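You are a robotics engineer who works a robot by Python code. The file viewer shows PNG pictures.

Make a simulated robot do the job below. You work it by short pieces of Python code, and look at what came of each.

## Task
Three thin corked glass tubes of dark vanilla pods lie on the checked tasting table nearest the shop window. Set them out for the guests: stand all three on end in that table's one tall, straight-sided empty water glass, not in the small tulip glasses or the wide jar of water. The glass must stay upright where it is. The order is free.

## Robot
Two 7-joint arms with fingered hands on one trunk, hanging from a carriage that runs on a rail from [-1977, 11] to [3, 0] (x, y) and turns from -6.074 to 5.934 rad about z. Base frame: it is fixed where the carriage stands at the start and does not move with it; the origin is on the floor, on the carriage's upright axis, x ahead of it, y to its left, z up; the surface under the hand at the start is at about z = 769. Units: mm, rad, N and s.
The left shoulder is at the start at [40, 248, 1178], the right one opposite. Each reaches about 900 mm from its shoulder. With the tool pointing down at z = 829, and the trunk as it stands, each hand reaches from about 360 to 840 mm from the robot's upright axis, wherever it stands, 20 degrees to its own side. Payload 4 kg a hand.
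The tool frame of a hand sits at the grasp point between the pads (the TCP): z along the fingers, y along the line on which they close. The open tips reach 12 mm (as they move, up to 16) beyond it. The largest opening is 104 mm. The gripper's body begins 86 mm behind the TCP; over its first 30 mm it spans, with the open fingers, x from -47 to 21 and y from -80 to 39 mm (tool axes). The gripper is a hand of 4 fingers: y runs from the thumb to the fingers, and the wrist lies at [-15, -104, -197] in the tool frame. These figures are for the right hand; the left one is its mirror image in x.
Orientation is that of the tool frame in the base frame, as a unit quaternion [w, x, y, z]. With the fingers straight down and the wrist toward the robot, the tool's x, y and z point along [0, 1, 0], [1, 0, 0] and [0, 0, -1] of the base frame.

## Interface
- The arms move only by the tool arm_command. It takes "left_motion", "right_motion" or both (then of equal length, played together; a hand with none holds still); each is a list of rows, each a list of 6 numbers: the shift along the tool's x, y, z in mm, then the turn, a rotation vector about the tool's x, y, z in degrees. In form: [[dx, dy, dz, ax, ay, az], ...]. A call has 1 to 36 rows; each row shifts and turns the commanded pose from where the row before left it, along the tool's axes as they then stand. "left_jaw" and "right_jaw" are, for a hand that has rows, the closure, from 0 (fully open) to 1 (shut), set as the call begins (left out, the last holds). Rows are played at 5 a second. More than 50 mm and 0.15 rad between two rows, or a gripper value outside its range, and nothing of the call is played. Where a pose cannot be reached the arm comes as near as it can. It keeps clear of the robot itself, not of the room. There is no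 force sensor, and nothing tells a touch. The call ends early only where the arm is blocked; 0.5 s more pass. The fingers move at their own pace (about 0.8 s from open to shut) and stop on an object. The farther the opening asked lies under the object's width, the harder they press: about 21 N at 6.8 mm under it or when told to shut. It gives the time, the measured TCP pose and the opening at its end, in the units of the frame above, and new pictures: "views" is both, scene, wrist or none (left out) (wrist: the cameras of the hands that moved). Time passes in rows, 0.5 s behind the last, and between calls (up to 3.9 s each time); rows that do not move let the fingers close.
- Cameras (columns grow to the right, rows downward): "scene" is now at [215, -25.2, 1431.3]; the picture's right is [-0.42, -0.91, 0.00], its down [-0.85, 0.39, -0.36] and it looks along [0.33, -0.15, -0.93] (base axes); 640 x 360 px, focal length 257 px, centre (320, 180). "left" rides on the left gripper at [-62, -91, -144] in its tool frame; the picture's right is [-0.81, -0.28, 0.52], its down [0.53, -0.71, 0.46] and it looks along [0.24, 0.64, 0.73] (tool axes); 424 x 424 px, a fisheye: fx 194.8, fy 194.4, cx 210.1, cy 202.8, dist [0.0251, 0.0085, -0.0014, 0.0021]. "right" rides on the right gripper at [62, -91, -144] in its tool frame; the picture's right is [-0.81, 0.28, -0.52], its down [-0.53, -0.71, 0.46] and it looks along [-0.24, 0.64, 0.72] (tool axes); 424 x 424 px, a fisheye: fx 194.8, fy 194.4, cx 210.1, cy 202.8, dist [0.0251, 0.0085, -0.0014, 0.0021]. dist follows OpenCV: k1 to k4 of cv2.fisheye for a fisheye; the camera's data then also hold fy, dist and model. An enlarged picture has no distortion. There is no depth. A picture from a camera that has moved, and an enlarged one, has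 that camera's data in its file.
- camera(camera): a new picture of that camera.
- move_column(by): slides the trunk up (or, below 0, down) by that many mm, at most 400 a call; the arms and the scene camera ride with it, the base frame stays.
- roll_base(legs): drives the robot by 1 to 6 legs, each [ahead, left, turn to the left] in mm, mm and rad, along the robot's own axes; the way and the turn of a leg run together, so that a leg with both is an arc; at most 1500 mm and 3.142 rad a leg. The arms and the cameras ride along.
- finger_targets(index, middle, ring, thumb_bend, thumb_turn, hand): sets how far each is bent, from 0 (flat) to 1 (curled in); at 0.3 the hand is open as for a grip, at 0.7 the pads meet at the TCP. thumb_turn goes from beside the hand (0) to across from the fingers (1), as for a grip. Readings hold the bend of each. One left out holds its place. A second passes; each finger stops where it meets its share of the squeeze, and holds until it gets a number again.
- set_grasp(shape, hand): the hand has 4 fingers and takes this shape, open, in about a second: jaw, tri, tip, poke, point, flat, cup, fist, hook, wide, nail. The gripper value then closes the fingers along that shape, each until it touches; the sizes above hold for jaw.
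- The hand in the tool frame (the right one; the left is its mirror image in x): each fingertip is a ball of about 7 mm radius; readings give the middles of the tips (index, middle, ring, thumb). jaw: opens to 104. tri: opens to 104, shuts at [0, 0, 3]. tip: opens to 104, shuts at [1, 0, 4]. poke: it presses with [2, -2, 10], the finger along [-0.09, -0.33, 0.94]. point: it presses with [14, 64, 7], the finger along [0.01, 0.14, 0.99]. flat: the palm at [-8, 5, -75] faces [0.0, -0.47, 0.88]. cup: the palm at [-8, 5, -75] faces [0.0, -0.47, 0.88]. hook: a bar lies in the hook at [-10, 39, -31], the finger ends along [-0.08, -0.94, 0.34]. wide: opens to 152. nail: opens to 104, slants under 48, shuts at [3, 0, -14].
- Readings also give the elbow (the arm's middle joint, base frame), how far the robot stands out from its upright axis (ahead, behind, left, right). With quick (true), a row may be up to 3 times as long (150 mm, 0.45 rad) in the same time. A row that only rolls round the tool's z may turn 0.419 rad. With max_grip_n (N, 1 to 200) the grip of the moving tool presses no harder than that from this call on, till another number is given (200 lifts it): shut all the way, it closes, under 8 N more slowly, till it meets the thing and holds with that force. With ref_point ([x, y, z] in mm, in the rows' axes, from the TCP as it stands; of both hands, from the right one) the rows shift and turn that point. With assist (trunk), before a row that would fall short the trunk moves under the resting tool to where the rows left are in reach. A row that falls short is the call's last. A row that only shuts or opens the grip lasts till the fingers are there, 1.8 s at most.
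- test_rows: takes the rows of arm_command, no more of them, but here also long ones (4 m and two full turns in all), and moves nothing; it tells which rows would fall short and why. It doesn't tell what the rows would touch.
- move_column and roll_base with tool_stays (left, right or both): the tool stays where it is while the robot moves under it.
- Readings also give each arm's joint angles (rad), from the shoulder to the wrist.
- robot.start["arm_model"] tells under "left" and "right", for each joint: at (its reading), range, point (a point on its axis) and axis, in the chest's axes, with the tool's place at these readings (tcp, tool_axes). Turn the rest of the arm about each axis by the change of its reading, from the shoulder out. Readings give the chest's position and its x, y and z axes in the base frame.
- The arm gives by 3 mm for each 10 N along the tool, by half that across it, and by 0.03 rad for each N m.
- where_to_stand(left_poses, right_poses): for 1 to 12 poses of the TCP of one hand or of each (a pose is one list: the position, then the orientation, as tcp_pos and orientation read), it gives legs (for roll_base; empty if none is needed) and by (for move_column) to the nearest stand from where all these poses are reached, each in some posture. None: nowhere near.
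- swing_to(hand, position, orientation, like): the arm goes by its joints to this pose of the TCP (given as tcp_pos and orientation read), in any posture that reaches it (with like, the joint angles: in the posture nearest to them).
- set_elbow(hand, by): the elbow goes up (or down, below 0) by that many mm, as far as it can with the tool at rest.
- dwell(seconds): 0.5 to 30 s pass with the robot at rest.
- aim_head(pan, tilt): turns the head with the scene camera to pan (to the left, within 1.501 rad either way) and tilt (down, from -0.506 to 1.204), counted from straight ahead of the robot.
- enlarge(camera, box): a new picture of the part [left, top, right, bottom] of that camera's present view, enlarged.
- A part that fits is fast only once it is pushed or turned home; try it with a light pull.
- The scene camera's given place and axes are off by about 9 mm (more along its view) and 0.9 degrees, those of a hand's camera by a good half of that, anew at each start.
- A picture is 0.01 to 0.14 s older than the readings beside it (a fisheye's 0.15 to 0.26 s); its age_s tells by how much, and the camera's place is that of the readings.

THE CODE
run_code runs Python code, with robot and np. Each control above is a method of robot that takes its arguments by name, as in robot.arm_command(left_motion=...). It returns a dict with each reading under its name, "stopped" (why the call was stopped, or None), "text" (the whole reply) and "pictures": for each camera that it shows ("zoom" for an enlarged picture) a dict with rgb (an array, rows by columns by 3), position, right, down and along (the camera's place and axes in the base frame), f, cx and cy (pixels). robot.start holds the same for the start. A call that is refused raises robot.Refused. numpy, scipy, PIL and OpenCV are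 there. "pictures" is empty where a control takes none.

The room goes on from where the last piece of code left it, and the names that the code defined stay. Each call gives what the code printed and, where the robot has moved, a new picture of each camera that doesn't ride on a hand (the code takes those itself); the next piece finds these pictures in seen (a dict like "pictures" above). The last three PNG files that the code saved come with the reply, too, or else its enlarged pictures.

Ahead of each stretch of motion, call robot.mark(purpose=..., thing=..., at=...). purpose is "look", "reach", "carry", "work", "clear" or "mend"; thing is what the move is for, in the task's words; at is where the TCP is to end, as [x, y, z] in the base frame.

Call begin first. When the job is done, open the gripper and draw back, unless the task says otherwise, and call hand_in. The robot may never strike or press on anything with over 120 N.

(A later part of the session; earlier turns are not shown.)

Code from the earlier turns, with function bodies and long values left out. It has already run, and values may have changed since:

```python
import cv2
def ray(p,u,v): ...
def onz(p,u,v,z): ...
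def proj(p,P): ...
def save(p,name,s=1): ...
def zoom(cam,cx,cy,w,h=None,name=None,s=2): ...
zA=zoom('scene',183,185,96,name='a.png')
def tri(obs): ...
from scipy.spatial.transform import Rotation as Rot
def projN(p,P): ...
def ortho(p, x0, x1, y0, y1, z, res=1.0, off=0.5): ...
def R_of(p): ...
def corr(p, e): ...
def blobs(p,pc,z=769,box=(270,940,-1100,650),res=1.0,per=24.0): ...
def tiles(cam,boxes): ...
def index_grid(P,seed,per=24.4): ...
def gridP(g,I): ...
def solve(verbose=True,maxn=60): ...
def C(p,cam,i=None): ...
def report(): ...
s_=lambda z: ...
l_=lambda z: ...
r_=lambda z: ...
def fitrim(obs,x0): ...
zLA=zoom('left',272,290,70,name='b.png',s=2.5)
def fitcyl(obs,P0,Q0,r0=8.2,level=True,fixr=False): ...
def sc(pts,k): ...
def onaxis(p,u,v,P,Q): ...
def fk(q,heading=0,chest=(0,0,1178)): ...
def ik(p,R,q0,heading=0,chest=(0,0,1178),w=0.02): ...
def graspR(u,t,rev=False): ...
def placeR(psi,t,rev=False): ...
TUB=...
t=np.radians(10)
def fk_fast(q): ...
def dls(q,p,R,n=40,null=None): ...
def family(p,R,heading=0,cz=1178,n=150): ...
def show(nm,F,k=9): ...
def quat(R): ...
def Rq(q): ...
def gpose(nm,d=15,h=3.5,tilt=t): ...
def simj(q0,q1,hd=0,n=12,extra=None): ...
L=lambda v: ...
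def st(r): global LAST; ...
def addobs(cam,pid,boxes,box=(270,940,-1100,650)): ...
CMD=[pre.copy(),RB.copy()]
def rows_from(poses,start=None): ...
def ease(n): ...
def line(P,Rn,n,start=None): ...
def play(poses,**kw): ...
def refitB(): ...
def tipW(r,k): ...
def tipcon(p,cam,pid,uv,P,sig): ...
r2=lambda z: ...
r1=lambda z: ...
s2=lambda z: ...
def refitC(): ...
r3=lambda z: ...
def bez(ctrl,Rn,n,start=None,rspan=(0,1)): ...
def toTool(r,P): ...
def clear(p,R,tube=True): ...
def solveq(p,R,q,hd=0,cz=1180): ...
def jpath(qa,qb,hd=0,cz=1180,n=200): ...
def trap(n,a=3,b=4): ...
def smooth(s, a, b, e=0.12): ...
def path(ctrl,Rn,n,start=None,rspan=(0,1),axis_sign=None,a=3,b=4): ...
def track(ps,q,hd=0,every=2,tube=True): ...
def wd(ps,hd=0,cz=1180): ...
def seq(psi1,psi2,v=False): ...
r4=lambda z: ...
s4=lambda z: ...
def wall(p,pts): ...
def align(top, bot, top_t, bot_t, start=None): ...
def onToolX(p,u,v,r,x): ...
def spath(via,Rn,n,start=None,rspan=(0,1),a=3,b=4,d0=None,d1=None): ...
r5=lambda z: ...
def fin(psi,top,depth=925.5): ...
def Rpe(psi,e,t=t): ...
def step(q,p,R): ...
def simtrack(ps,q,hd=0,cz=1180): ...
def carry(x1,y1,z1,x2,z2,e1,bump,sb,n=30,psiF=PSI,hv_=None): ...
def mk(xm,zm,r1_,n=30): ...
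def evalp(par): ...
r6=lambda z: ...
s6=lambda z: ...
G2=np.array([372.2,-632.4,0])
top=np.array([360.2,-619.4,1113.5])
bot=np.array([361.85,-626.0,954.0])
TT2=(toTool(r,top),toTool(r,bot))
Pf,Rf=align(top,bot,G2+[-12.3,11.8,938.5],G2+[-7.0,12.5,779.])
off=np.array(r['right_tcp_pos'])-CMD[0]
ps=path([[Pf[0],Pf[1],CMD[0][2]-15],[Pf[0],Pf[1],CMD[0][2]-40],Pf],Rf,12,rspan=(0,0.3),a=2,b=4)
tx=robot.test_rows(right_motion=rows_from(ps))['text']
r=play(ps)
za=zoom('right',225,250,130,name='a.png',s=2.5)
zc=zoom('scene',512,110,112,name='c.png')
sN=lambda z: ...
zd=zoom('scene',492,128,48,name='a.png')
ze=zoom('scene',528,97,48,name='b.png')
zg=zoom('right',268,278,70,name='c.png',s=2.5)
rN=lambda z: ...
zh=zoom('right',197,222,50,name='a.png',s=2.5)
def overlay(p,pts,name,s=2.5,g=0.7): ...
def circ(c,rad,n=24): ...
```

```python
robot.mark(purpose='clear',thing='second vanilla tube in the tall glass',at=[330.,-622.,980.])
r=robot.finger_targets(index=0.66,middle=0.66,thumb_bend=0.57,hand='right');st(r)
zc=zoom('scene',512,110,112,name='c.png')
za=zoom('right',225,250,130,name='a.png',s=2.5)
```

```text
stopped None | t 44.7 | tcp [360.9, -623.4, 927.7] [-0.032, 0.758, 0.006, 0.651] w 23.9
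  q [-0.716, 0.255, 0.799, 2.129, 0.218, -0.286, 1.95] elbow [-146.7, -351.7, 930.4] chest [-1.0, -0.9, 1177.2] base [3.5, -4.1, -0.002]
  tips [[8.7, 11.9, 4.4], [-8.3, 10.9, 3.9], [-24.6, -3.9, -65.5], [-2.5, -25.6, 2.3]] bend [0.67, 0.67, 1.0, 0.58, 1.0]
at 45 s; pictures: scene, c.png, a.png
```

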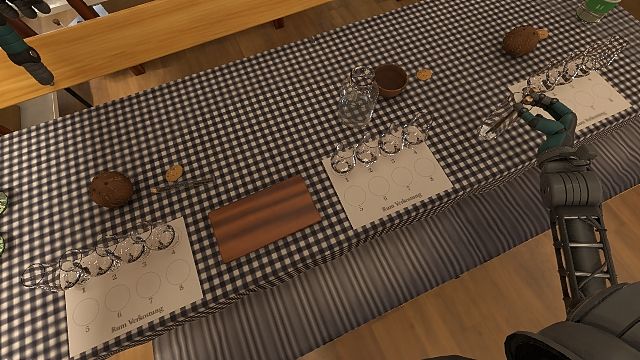

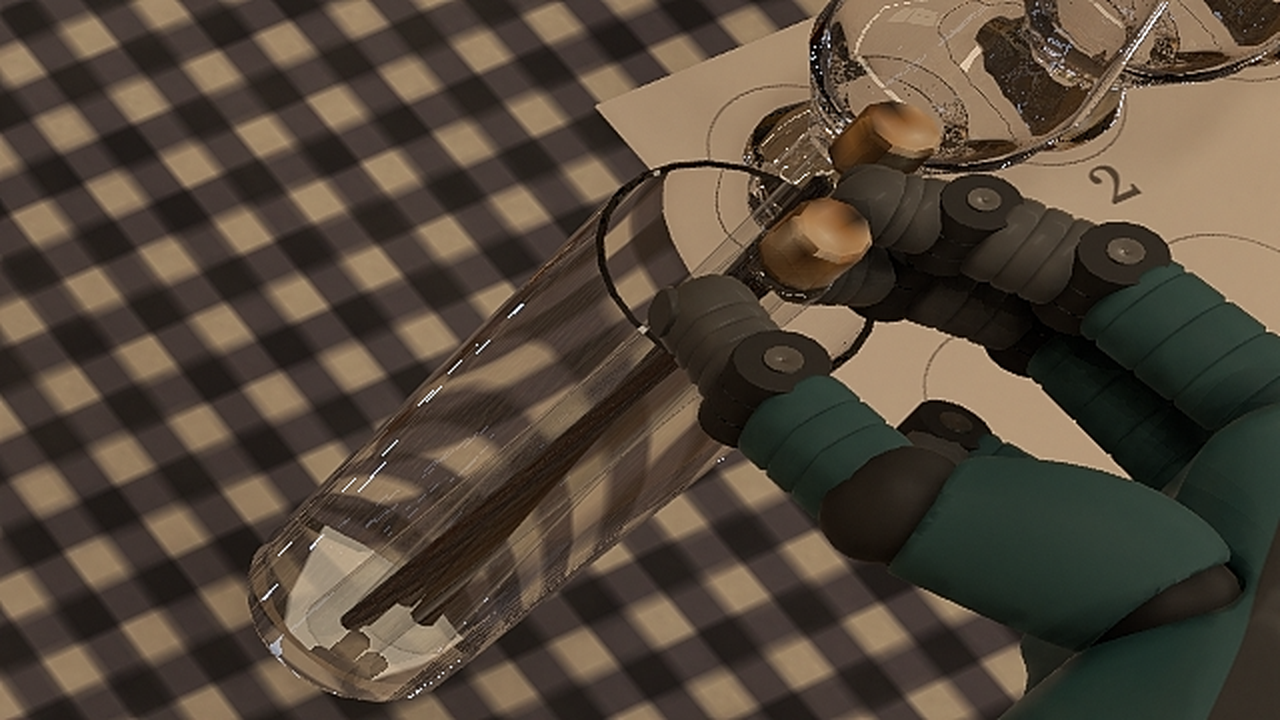

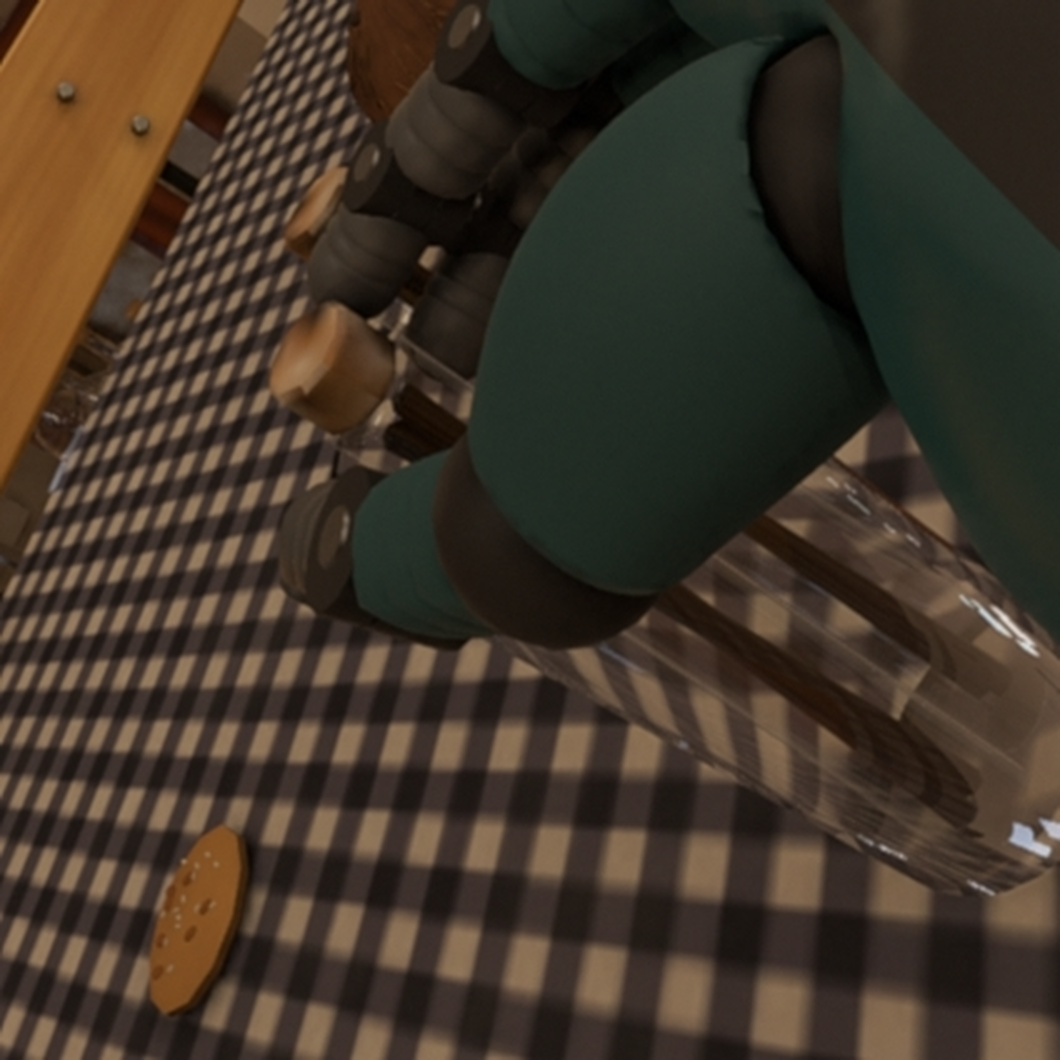

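```python
P=CMD[0].copy()
r=play([(P+[-1.8,-1.0,0.2],CMD[1]),(P+[-4.5,-2.4,0.8],CMD[1]),(P+[-8,-3.6,2],CMD[1])])
zc=zoom('scene',512,110,112,name='c.png')
za=zoom('right',225,250,130,name='a.png',s=2.5)
```

```text
stopped None | t 45.9 | tcp [353.2, -626.5, 930.5] [-0.032, 0.758, 0.006, 0.651] w 23.7
  q [-0.744, 0.257, 0.815, 2.133, 0.237, -0.271, 1.953] elbow [-152.1, -352.7, 937.4] chest [-1.0, -0.8, 1177.2] base [3.5, -4.1, -0.002]
  tips [[7.6, 10.3, 4.2], [-10.5, 12.2, 3.8], [-24.6, -3.9, -65.5], [-2.5, -25.6, 2.3]] bend [0.67, 0.66, 1.0, 0.58, 1.0]
  meas-cmd [ 1.1 -0.3  0.5] [-0.22  0.06 -0.2 ]
at 47 s; pictures: scene, c.png, a.png
```

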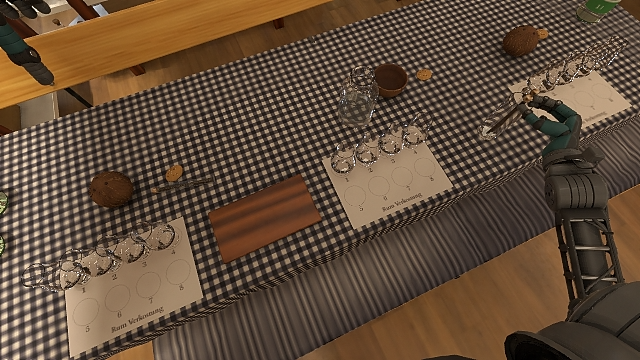

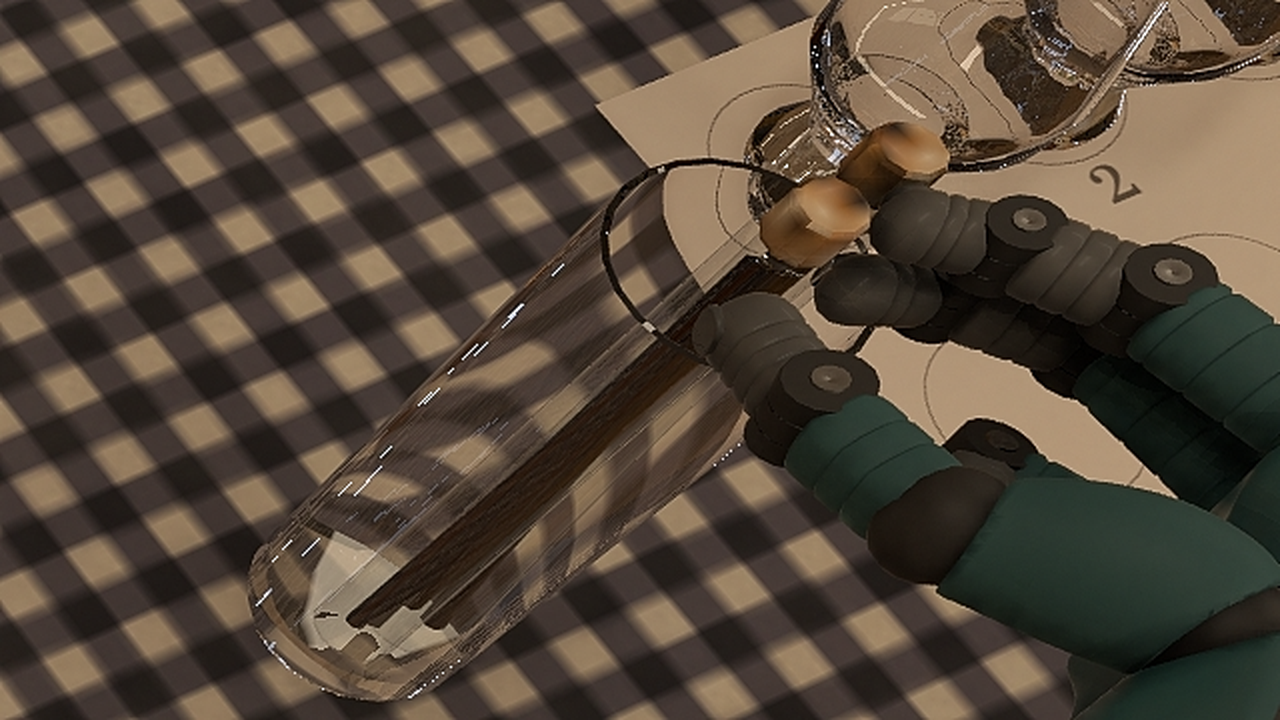

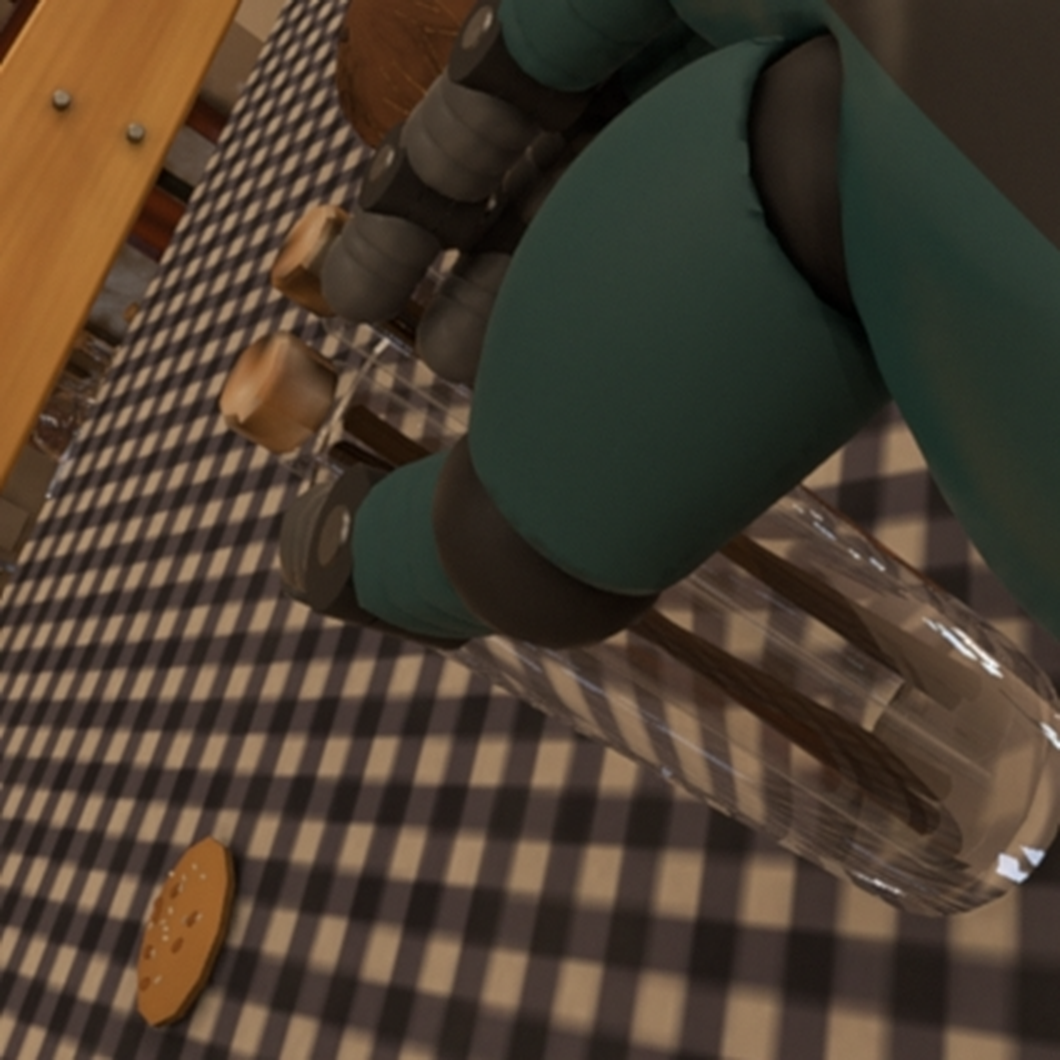

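```python
P=CMD[0].copy();Pb=P+[-24,-3,52]
r=play(path([P+[-16,-3,12],Pb],CMD[1],5,a=3,b=1))
zc=zoom('scene',512,110,112,name='c.png')
za=zoom('right',245,275,130,name='a.png',s=2.5)
```

```text
stopped None | t 48.2 | tcp [327.9, -628.3, 982.1] [-0.032, 0.758, 0.006, 0.651] w 24.1
  q [-0.885, 0.3, 0.939, 2.25, 0.312, -0.33, 2.037] elbow [-183.4, -365.7, 972.7] chest [-1.0, -0.7, 1177.1] base [3.6, -4.1, -0.002]
  tips [[6.4, 12.0, 4.6], [-10.8, 11.8, 4.0], [-24.6, -3.9, -65.5], [-2.5, -25.6, 2.3]] bend [0.66, 0.66, 1.0, 0.58, 1.0]
  meas-cmd [-0.2  0.9  0.1] [-0.22  0.06 -0.2 ]
at 48 s; pictures: scene, c.png, a.png
```

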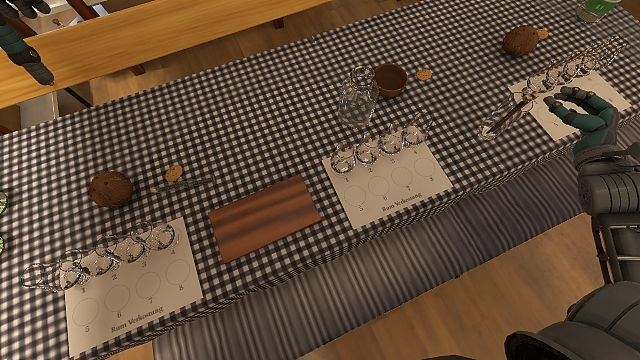

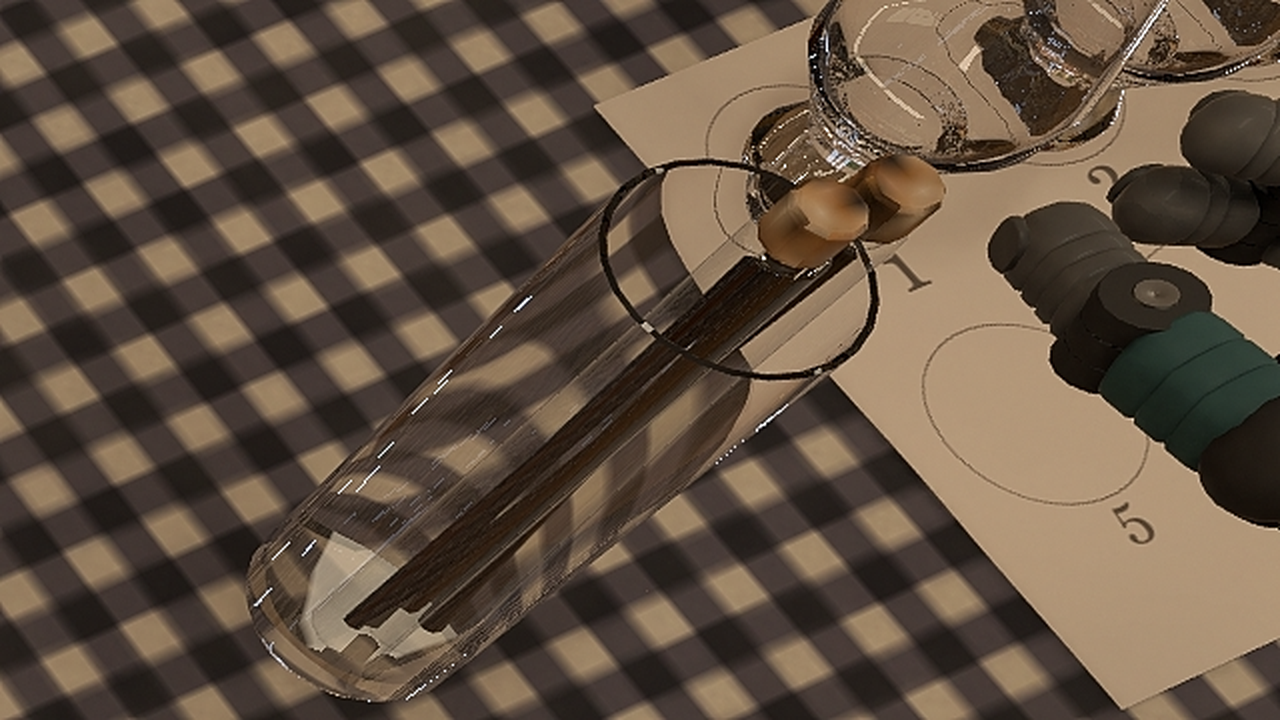

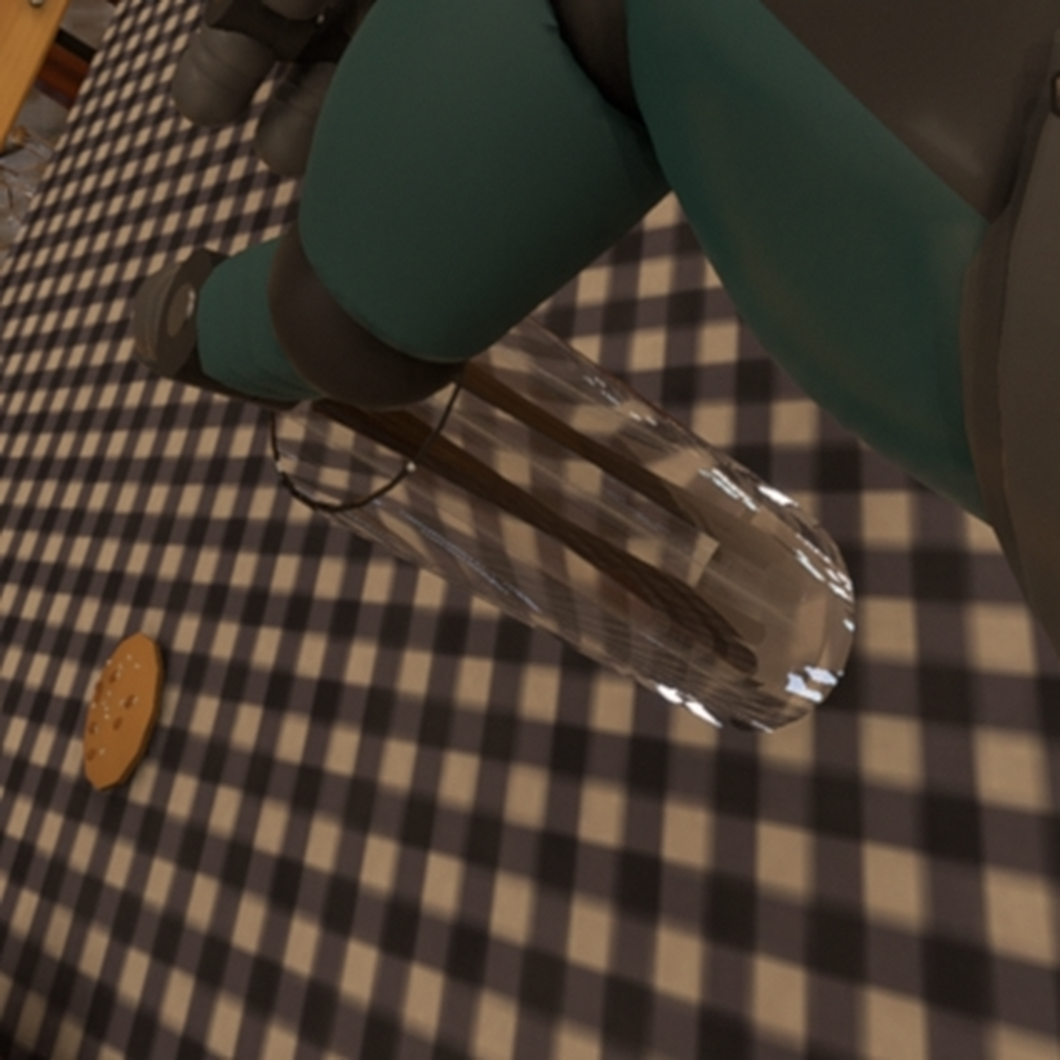

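```python
ze=zoom('scene',526,100,48,name='b.png')
zd=zoom('scene',492,128,48,name='a.png')
pts=np.array([onz(sN(zc),u/2,v/2,905.7)[:2] for u,v in[(604,245),(648,327),(770,377),(820,370),(874,305),(690,162),(662,170),(770,172)]])
A=np.c_[2*pts,np.ones(len(pts))];s=np.linalg.lstsq(A,(pts**2).sum(1),rcond=None)[0];print(s[:2],np.sqrt(s[2]+s[0]**2+s[1]**2));Gs=np.r_[s[:2],0]
for z_ in (936,938,940):print('T2 top',(onz(sN(zc),833/2,209/2,z_)-Gs).round(1),'T1 top',(onz(sN(zc),909/2,181/2,z_)-Gs).round(1))
for hd in (0,-0.3,0.3):
  for psi in (60,80,100,120,140,-120,-90,-60):
    F=family(np.array([378,-640,926.]),placeR(np.radians(psi),t),hd,1178,n=40)
    if F:
        o=max(F,key=lambda o:o[0]);print(hd,psi,len(F),round(o[0],2),o[1].round(2),o[2].round(0))
    else:print(hd,psi,'none')
```

```text
[ 371.8456557  -631.38345791] 27.902703068708096
T2 top [ -5.9   8.7 936. ] T1 top [ -7.2  -9.9 936. ]
T2 top [ -6.5  11.2 938. ] T1 top [ -7.8  -7.4 938. ]
T2 top [ -7.1  13.6 940. ] T1 top [ -8.4  -4.9 940. ]
0 60 49 0.83 [ 0.62  1.74 -1.61  1.28  0.83  1.18  2.17] [  25. -573. 1197.]
0 80 24 0.49 [ 0.06  1.47 -0.78  0.81  0.34  1.52  2.46] [  65. -569. 1126.]
0 100 none
0 120 none
0 140 none
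0 -120 6 0.27 [ 1.49  0.11  2.3   0.88 -0.16  1.73  0.53] [ 357. -307. 1131.]
0 -90 14 0.34 [ 0.42 -0.07  0.62  1.5   1.4   1.62 -0.34] [ 196. -245.  892.]
0 -60 20 0.49 [-0.05  0.09  0.41  1.92  1.9   1.39 -0.49] [  53. -290.  855.]
-0.3 60 33 0.71 [ 0.21  0.68  0.42  1.14  1.9  -1.3   0.02] [ -22. -476.  944.]
-0.3 80 46 0.41 [ 1.25  0.97 -2.12  0.47  0.52  1.6   2.52] [  72. -546. 1098.]
-0.3 100 none
-0.3 120 none
-0.3 140 none
-0.3 -120 none
-0.3 -90 15 0.26 [ 0.6  -0.14  0.3   1.16  1.41  1.72 -0.22] [ 172. -276.  928.]
-0.3 -60 17 0.46 [ 0.2   0.06  0.06  1.68  1.82  1.4  -0.45] [  48. -297.  867.]
0.3 60 46 0.53 [-0.54  0.5   1.43  1.24  2.03 -1.48 -0.02] [  36. -440.  945.]
0.3 80 33 0.3 [ 2.22  2.2  -2.21  0.79 -0.37  1.65  2.7 ] [  74. -527. 1061.]
0.3 100 none
0.3 120 none
0.3 140 none
0.3 -120 7 0.41 [1.04 0.16 1.64 1.21 0.65 1.6  0.06] [ 394. -222. 1016.]
0.3 -90 21 0.42 [ 0.26  0.02  0.95  1.72  1.51  1.56 -0.41] [ 216. -225.  869.]
0.3 -60 44 0.44 [-0.36  0.12  0.75  2.08  2.09  1.46 -0.42] [  43. -309.  871.]
at 48 s; pictures: b.png, a.png
```

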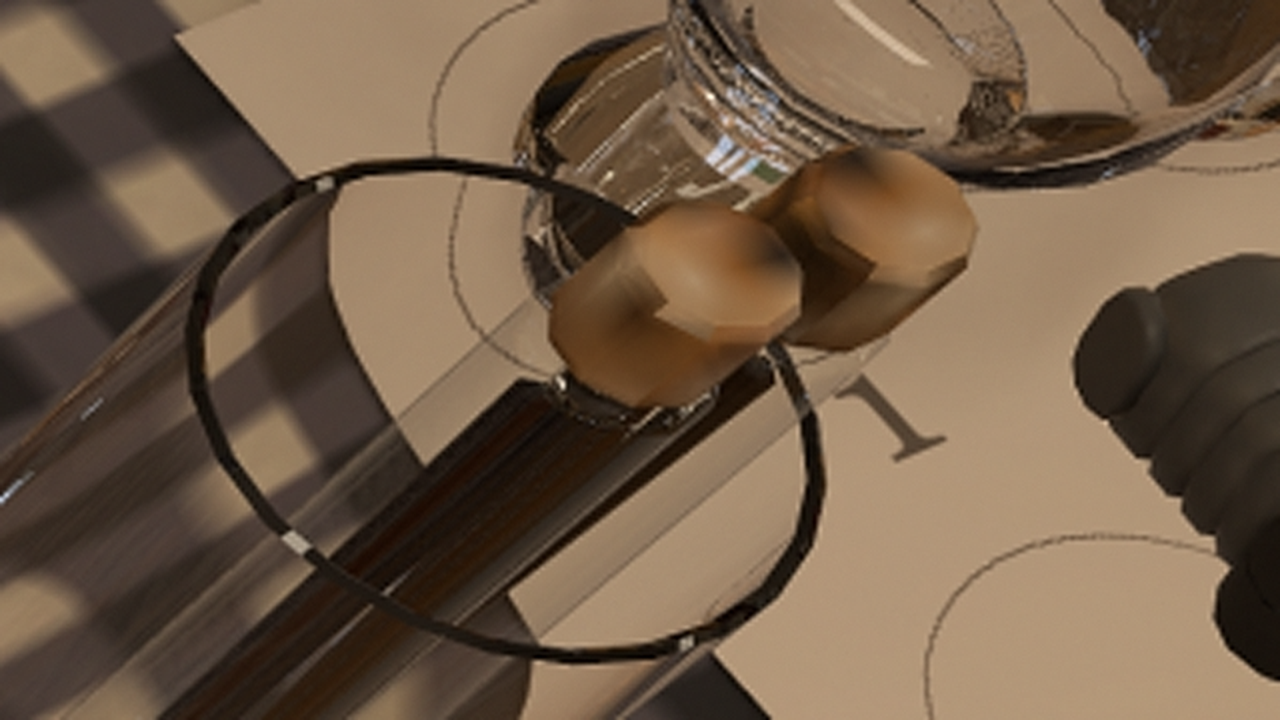

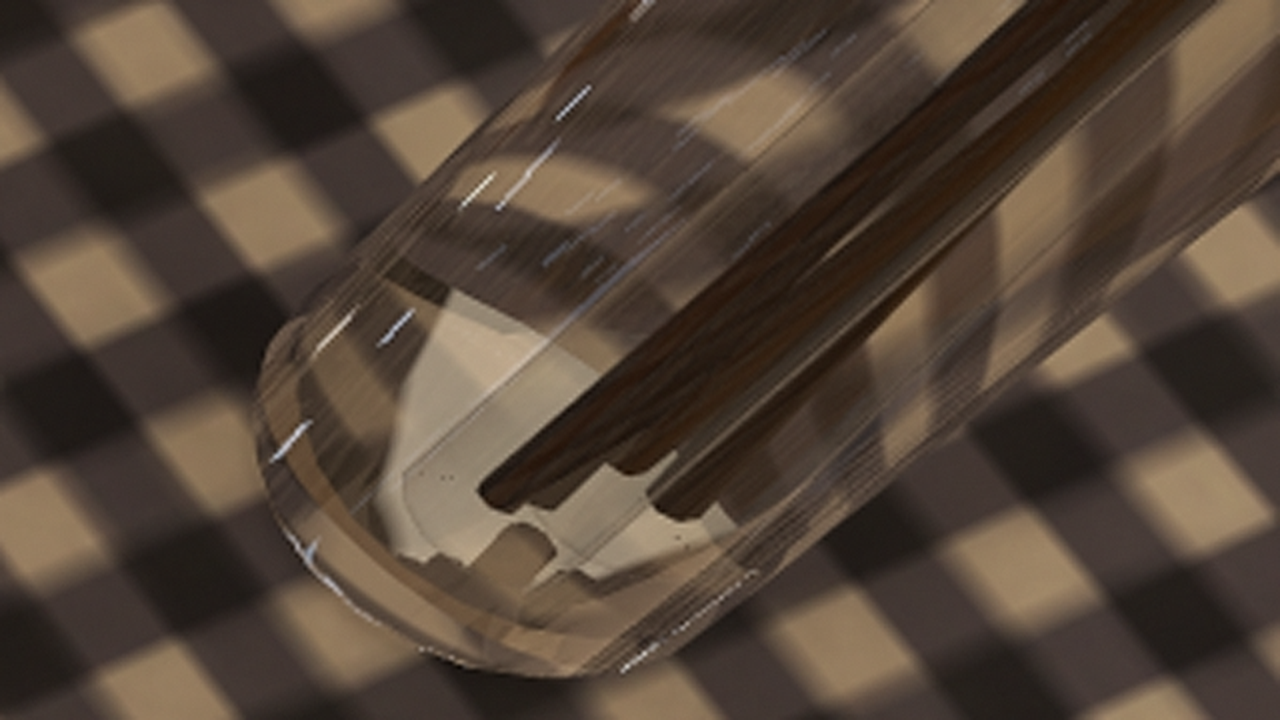

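```python
r=robot.dwell(seconds=1.5)
ze=zoom('scene',526,100,48,name='b.png')
zd=zoom('scene',492,128,48,name='a.png')
zg=zoom('right',262,280,90,name='c.png',s=2.5)
```

```text
at 50 s; pictures: scene, b.png, a.png, c.png
```

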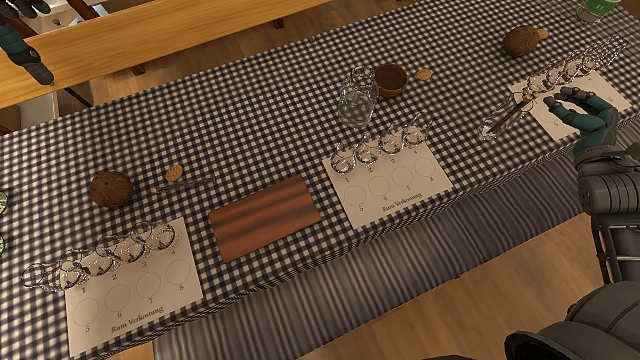

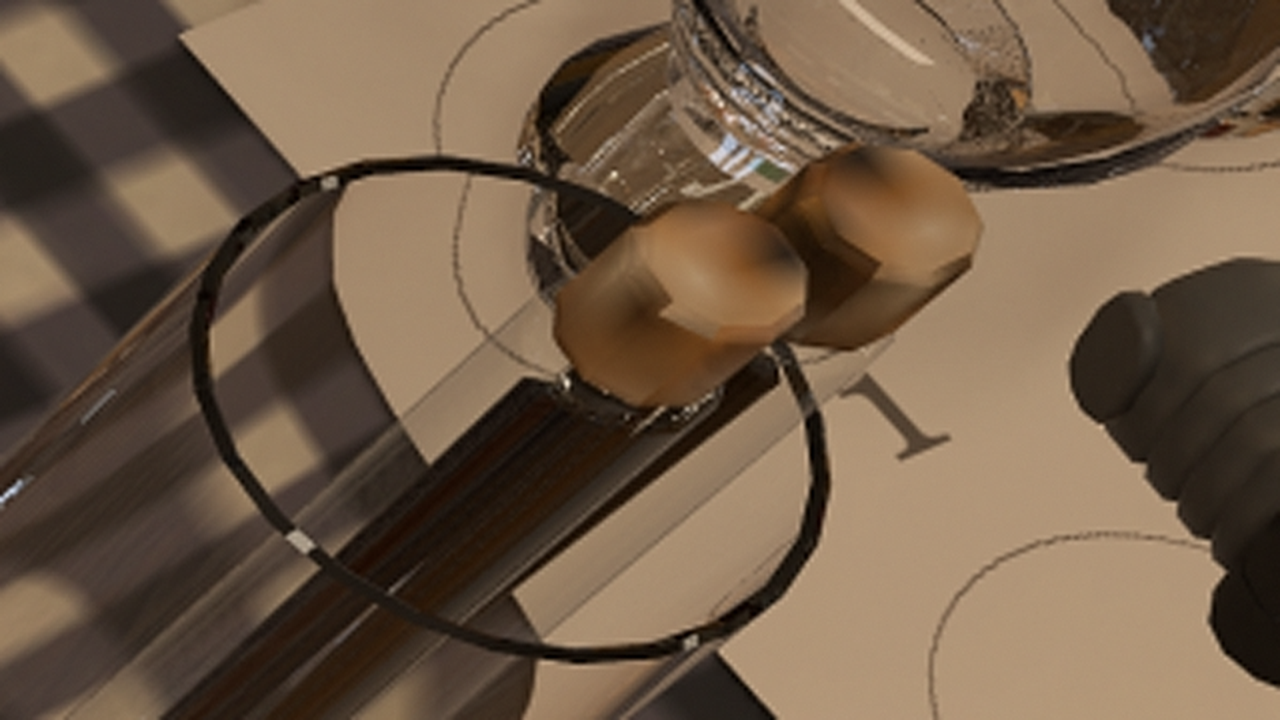

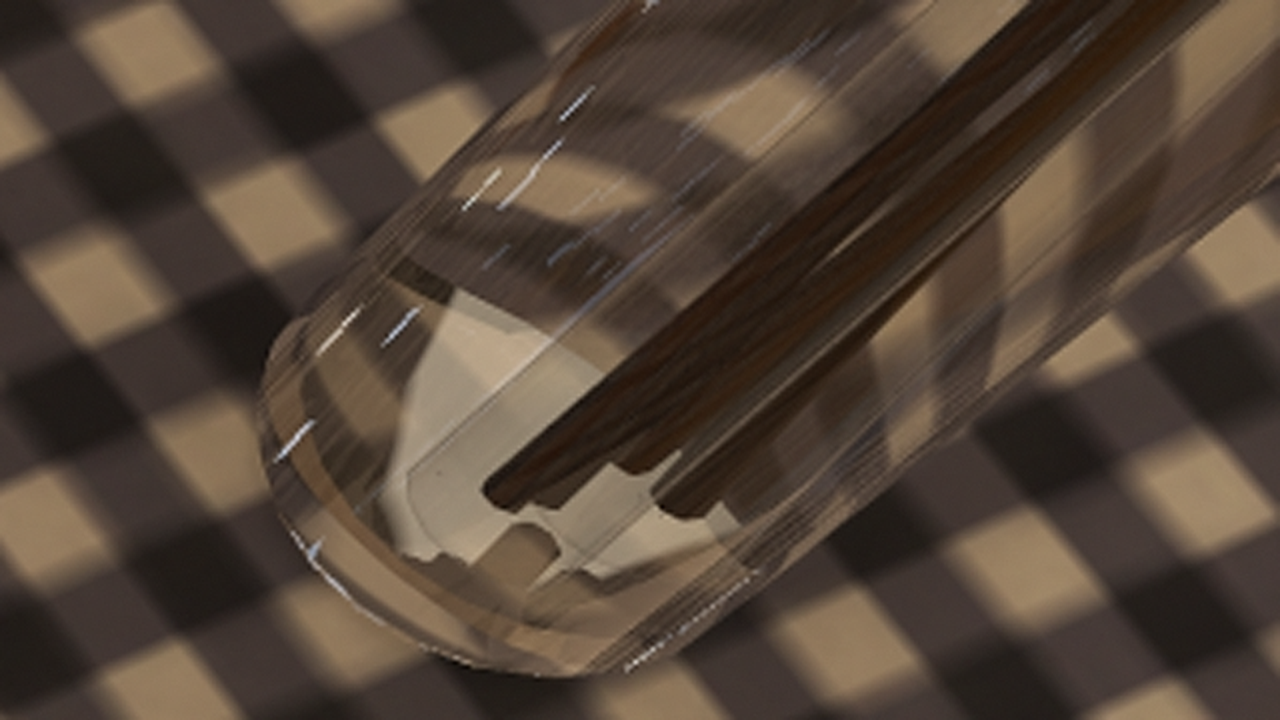

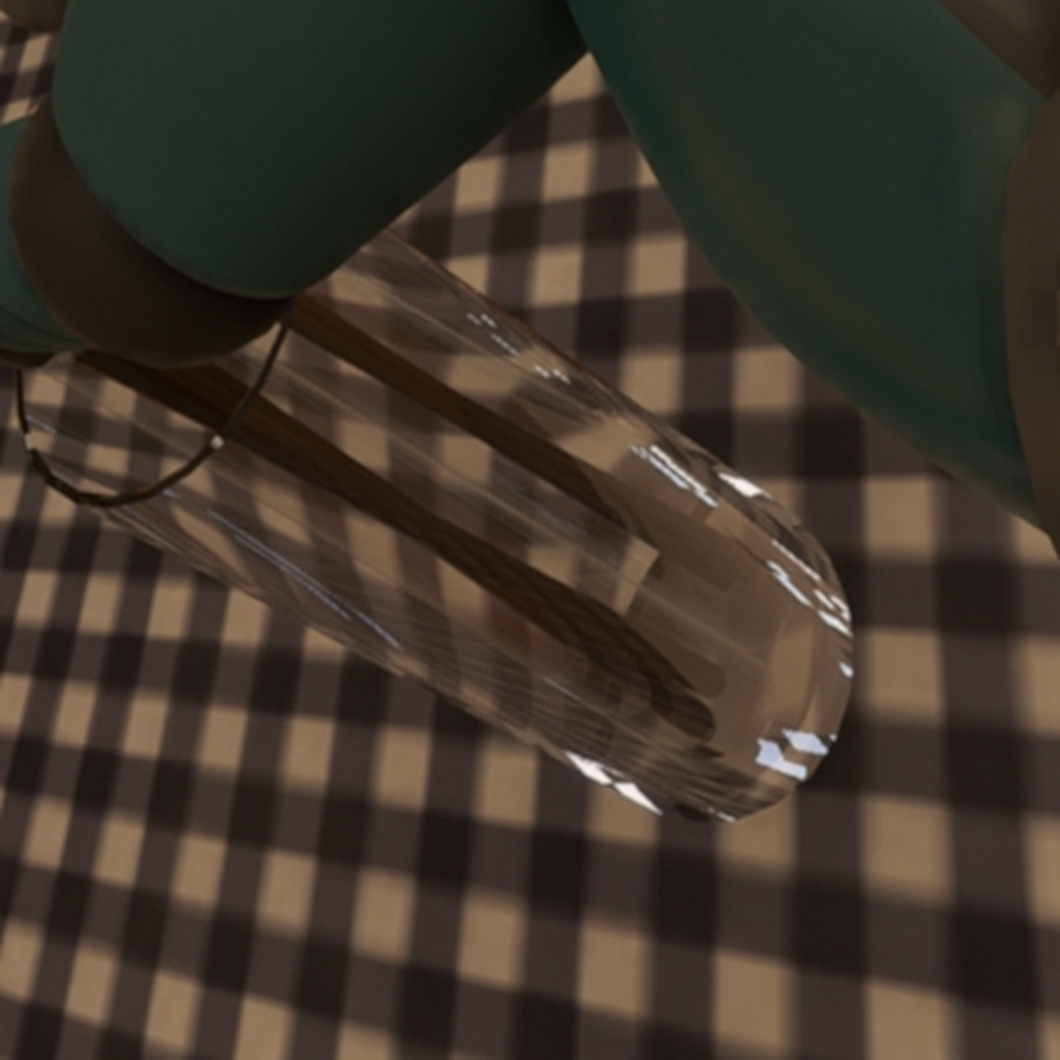

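```python
rI={'right_tcp_pos':[361.0,-623.2,927.6],'right_orientation':[-0.032,0.758,0.006,0.651]}
pz=sN(zc)
for nm,u,v,x in(('cork',851,225,12),('thumbIP',821,335,8),('thumbMCP',900,485,0),('thumb nail',705,287,0),('iDIP',983,198,16),('iPIP',1128,249,16.5),('itip',865,195,8.7),('ttip',752,285,0),('ringDIP',955,422,-17)):
    print(nm,onToolX(pz,u/2,v/2,rI,x).round(1))
r1I={'right_tcp_pos':[382.5,-643.6,926.3],'right_orientation':[-0.241,0.705,0.299,0.597]}
for nm,u,v,x in(('cork',832,108,13),('thumbIP',913,238,8),('thumbMCP',1090,322,0),('thumb nail',745,235,0),('iDIP',917,30,16.5),('iPIP',1063,13,17),('ttip',785,215,0)):
    print(nm,onToolX(pz,u/2,v/2,r1I,x).round(1))
# the two standing tubes, taken as upright
def fitup(obs,c0):
    def res(x):
        R=[]
        for p,pts in obs:
            for u,v in pts:
                o,d=ray(p,u,v);n=np.array([-d[1],d[0]]);n/=np.linalg.norm(n);R.append(abs((x-o[:2])@n)-8.6)
        return R
    return np.array(res(np.array(c0))).round(1)
for z_ in(938,):
    c2=onz(sN(ze),727/2,268/2,z_);c1=onz(sN(ze),905/2,205/2,z_)
pts=np.array([onz(sN(ze),u/2,v/2,905.7)[:2] for u,v in[(200,360),(298,540),(590,655),(690,641),(822,480),(440,163),(330,183)]])
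A=np.c_[2*pts,np.ones(len(pts))];s=np.linalg.lstsq(A,(pts**2).sum(1),rcond=None)[0];Gs=np.r_[s[:2],0];print(Gs,c1-Gs,c2-Gs)
print('T2',fitup([(sN(ze),sc([(533,303),(403,410)],2)),(sN(zd),sc([(412,478),(930,0),(580,565)],2))],c2[:2]))
print('T1',fitup([(sN(ze),sc([(892,340),(540,633)],2)),(sN(zd),sc([(740,530),(1280,100)],2))],c1[:2]))
```

```text
cork [12.  -5.5 -2.5]
thumbIP [  8.  -29.3 -18.8]
thumbMCP [  0.  -37.9 -50.8]
thumb nail [  0.  -27.2   4.9]
iDIP [ 16.   16.5 -11.9]
iPIP [ 16.5  27.4 -35.6]
itip [8.7 8.4 3.3]
ttip [ -0.  -18.9   0.6]
ringDIP [-17.    7.4 -39.7]
cork [13.  -2.6  4.3]
thumbIP [  8.  -28.6 -14. ]
thumbMCP [  0.  -36.3 -48.9]
thumb nail [  0.  -26.2  12. ]
iDIP [16.5 17.1 -7.8]
iPIP [ 17.   25.5 -32.6]
ttip [  0.  -19.6   5.3]
[ 371.62739642 -631.6895144     0.        ] [ -7.74899247  -8.31818009 938.        ] [ -6.25519019  10.53334098 938.        ]
T2 [0.3 1.  0.6 1.3 1.1]
T1 [-0.5 -0.6  3.6  4.8]
at 50 s; pictures: none, as the robot has not moved
```

```python
zA2=zoom('scene',183,185,96,name='a.png')
fa=fitcyl([(s_(zA),sc([(300,381),(1035,237),(320,466),(1055,321)],2)),(l_(zLA),sc([(230,506),(835,402),(240,584),(865,487)],2.5))],[603,288,778],[568,129,778]);print(fa[:3])
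eA=[onaxis(l_(zLA),186/2.5,552/2.5,*fa[:2]),onaxis(s_(zA),1052/2,279/2,*fa[:2])];print(np.round(eA,1))
TUB['A']=(np.r_[eA[0][:2],776.5],np.r_[eA[1][:2],776.5])
pA,RA=gpose('A',d=12.5,h=4);print(pA)
print(robot.where_to_stand(right_poses=[L(pA)+quat(RA),L(pA+[0,0,45])+quat(RA)])['text'])
qn=np.array(robot.dwell.__self__.start['right_joint angles']) if False else np.array(LAST['right_joint angles'])
for hd in (0.5,0.55,0.6,0.65):
    H=Rot.from_euler('z',-hd).as_matrix();pm=H@(pA+[-25,-40,230]);Rm=H@RA
    P=CMD[0]
    ps=spath([P+[70,30,70],[590,-380,1075],pm],Rm,20,rspan=(0.1,0.95),d0=[.3,0,1],d1=[0,1,-.3])
    dn=path([H@(pA+[0,0,140]),H@pA],Rm,7,start=ps[-1])
    Q,E,M,EL,D=simtrack(ps+dn,qn)
    print(hd,pm.round(0),'E',E.max().round(4),'M',M.min().round(2),'D',D.max().round(2),Q[19].round(2),Q[-1].round(2),EL[-1].round(0),min(clear(p,R,False) for p,R in ps[2:]))
    print('   ',robot.test_rows(right_motion=rows_from(ps+dn))['text'].split('\n')[0][:160])
```

```text
(array([606.83685717, 287.1554088 , 774.33250401]), array([569.34895929, 128.70305928, 774.33607498]), np.float64(8.678805580830977))
[[606.6 286.2 774.3]
 [569.5 129.5 774.3]]
[603.74021308 274.06663724 780.5       ]
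legs: [[0.0, 0.0, 1.047]]
by: 0.0
0.5 [ 620.  -72. 1010.] E 0.963 M 0.01 D 0.29 [-1.14  2.56  1.17  1.79  1.28 -1.35  1.86] [-1.14  2.56  0.73  1.89  0.94 -0.78  2.26] [ 306. -410. 1277.] 66
    every row is in reach
0.55 [ 616. -103. 1010.] E 0.8817 M 0.01 D 0.24 [-1.14  2.56  1.16  1.77  1.29 -1.41  1.87] [-1.14  2.56  0.7   1.87  0.96 -0.82  2.28] [ 306. -411. 1276.] 66
    every row is in reach
0.6 [ 610. -134. 1010.] E 0.802 M 0.01 D 0.27 [-1.14  2.56  1.15  1.74  1.31 -1.48  1.88] [-1.14  2.56  0.68  1.86  0.99 -0.85  2.3 ] [ 306. -411. 1276.] 66
    every row is in reach
0.65 [ 602. -164. 1010.] E 0.7238 M 0.01 D 0.21 [-1.14  2.56  1.14  1.72  1.33 -1.54  1.89] [-1.14  2.56  0.66  1.85  1.01 -0.88  2.31] [ 305. -412. 1275.] 66
    every row is in reach
at 50 s; pictures: scene, a.png
```

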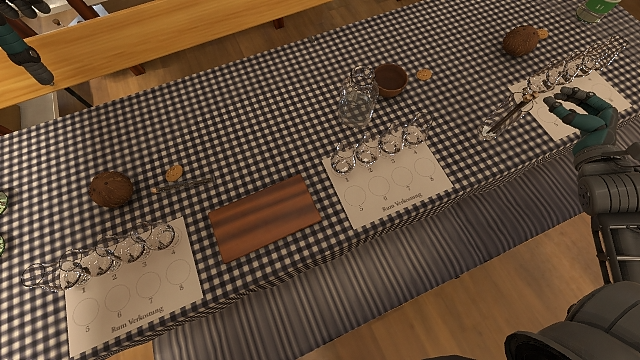

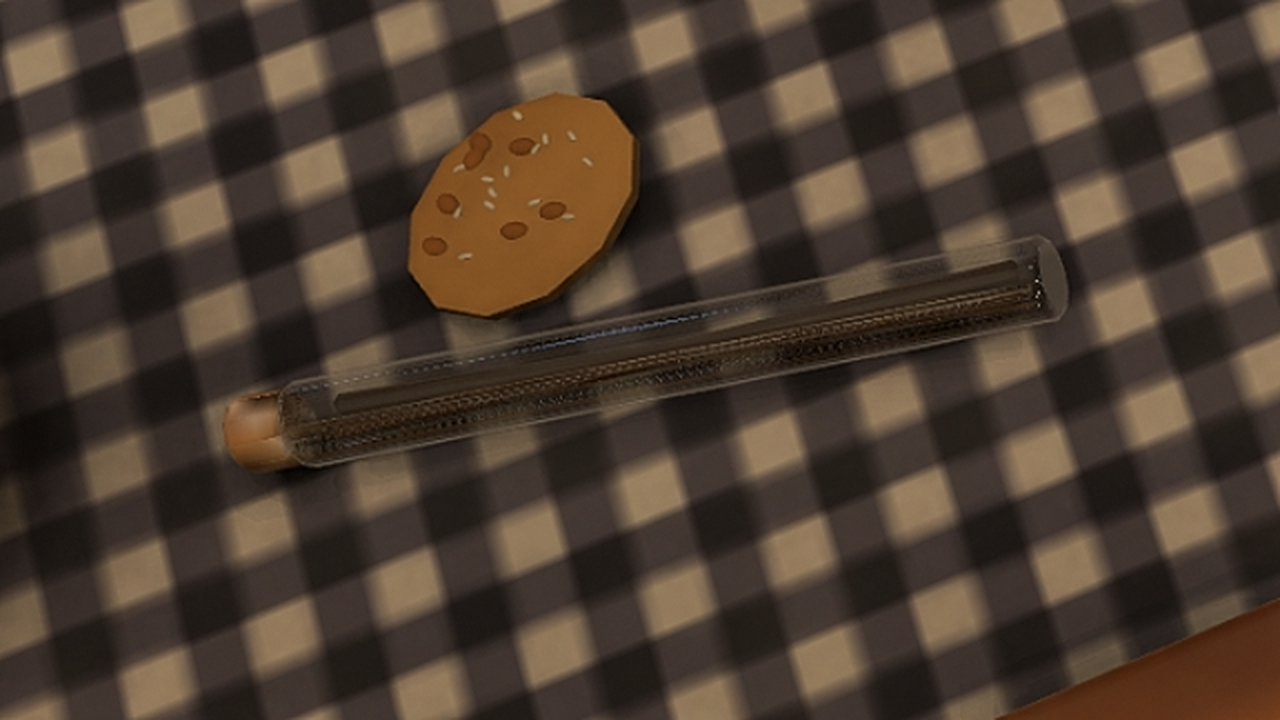

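```python
HD=0.6
H=Rot.from_euler('z',-HD).as_matrix();pm=H@(pA+[-25,-40,230]);Rm=H@RA
P=CMD[0].copy()
ps=spath([P+[70,30,70],[590,-380,1075],pm],Rm,19,rspan=(0.1,0.95),d0=[.3,0,1],d1=[0,1,-.3])
print([clear(p,R,False) for p,R in ps]);print(wd(ps))
dn=path([H@(pA+[0,0,140]),H@pA],Rm,7,start=ps[-1])
tx=robot.test_rows(right_motion=rows_from(ps+dn))['text'];print(tx);assert tx.startswith('every')
robot.mark(purpose='reach',thing='vanilla tube beside the biscuit',at=L(pA.round(1)))
r=play(ps)
```

```text
[42, 55, 67, 79, 100, 123, 148, 164, 142, 127, 118, 110, 101, 96, 93, 94, 101, 108, 113]
[346, 338, 328, 321, 320, 325, 335, 350, 367, 387, 407, 427, 448, 470, 494, 520, 541, 551, 554]
every row is in reach
right fingertips at the last pose, as now bent (base frame): [[665.0, -121.0, 775.0], [653.0, -132.0, 778.0], [640.0, -121.0, 848.0], [634.0, -98.0, 777.0]]
stopped None | t 54.8 | tcp [609.9, -133.8, 1008.9] [0.034, 0.93, 0.357, -0.081] w 24.1
  q [1.541, 0.351, -1.457, 1.41, 0.911, -1.981, 1.674] elbow [359.1, -329.0, 1170.6] chest [-1.1, -1.0, 1177.1] base [3.5, -4.1, -0.002]
  tips [[6.4, 12.0, 4.6], [-10.8, 11.8, 4.0], [-24.6, -3.9, -65.5], [-2.5, -25.6, 2.3]] bend [0.66, 0.66, 1.0, 0.58, 1.0]
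  meas-cmd [ 0.1 -0.2 -1.6] [-0.28 -0.15 -0.28]
at 55 s; pictures: scene
```

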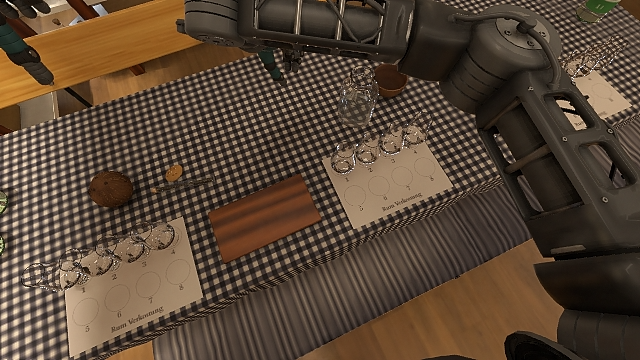

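```python
r0=LAST
r=robot.roll_base(legs=[[0,0,HD]]);st(r);print(r['chest axes'])
# carry the commanded pose along with the trunk
dR=Rq(r['right_orientation'])@Rq(r0['right_orientation']).T
print(np.degrees(Rot.from_matrix(dR).as_rotvec()))
ca=np.array(r['chest axes']);hd=np.arctan2(ca[0,1],ca[0,0]);print(hd)
r=robot.finger_targets(index=0.56,middle=0.56,ring=0.2,thumb_bend=0.58,hand='right');st(r)
w=robot.camera(camera='right')['pictures']['right'];save(w,'a.png',2.5)
```

```text
stopped None | t 56.9 | tcp [575.0, 239.6, 1008.6] [0.057, 0.779, 0.621, -0.066] w 24.1
  q [1.541, 0.351, -1.456, 1.41, 0.909, -1.981, 1.674] elbow [480.5, -70.3, 1171.7] chest [-0.8, -1.0, 1177.2] base [-1.5, 0.4, 0.614]
  tips [[6.4, 12.0, 4.6], [-10.8, 11.8, 4.0], [-24.6, -3.9, -65.5], [-2.5, -25.6, 2.3]] bend [0.66, 0.66, 1.0, 0.58, 1.0]
[[0.819, 0.5737, 0.0001], [-0.5737, 0.819, -0.0002], [-0.0002, 0.0002, 1.0]]
[ 0.02502543 -0.11104309 35.12872601]
0.6110536747470526
stopped None | t 58.2 | tcp [574.6, 239.9, 1008.5] [0.056, 0.779, 0.621, -0.067] w 33.3
  q [1.541, 0.351, -1.456, 1.412, 0.909, -1.981, 1.674] elbow [482.4, -66.9, 1173.2] chest [-1.0, -0.9, 1177.2] base [-1.5, 0.3, 0.614]
  tips [[5.3, 23.0, 4.0], [-10.7, 23.0, 4.3], [-27.2, -4.6, -55.1], [-2.4, -25.2, 3.5]] bend [0.58, 0.58, 0.95, 0.58, 1.0]
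at 58 s; pictures: scene, a.png
```

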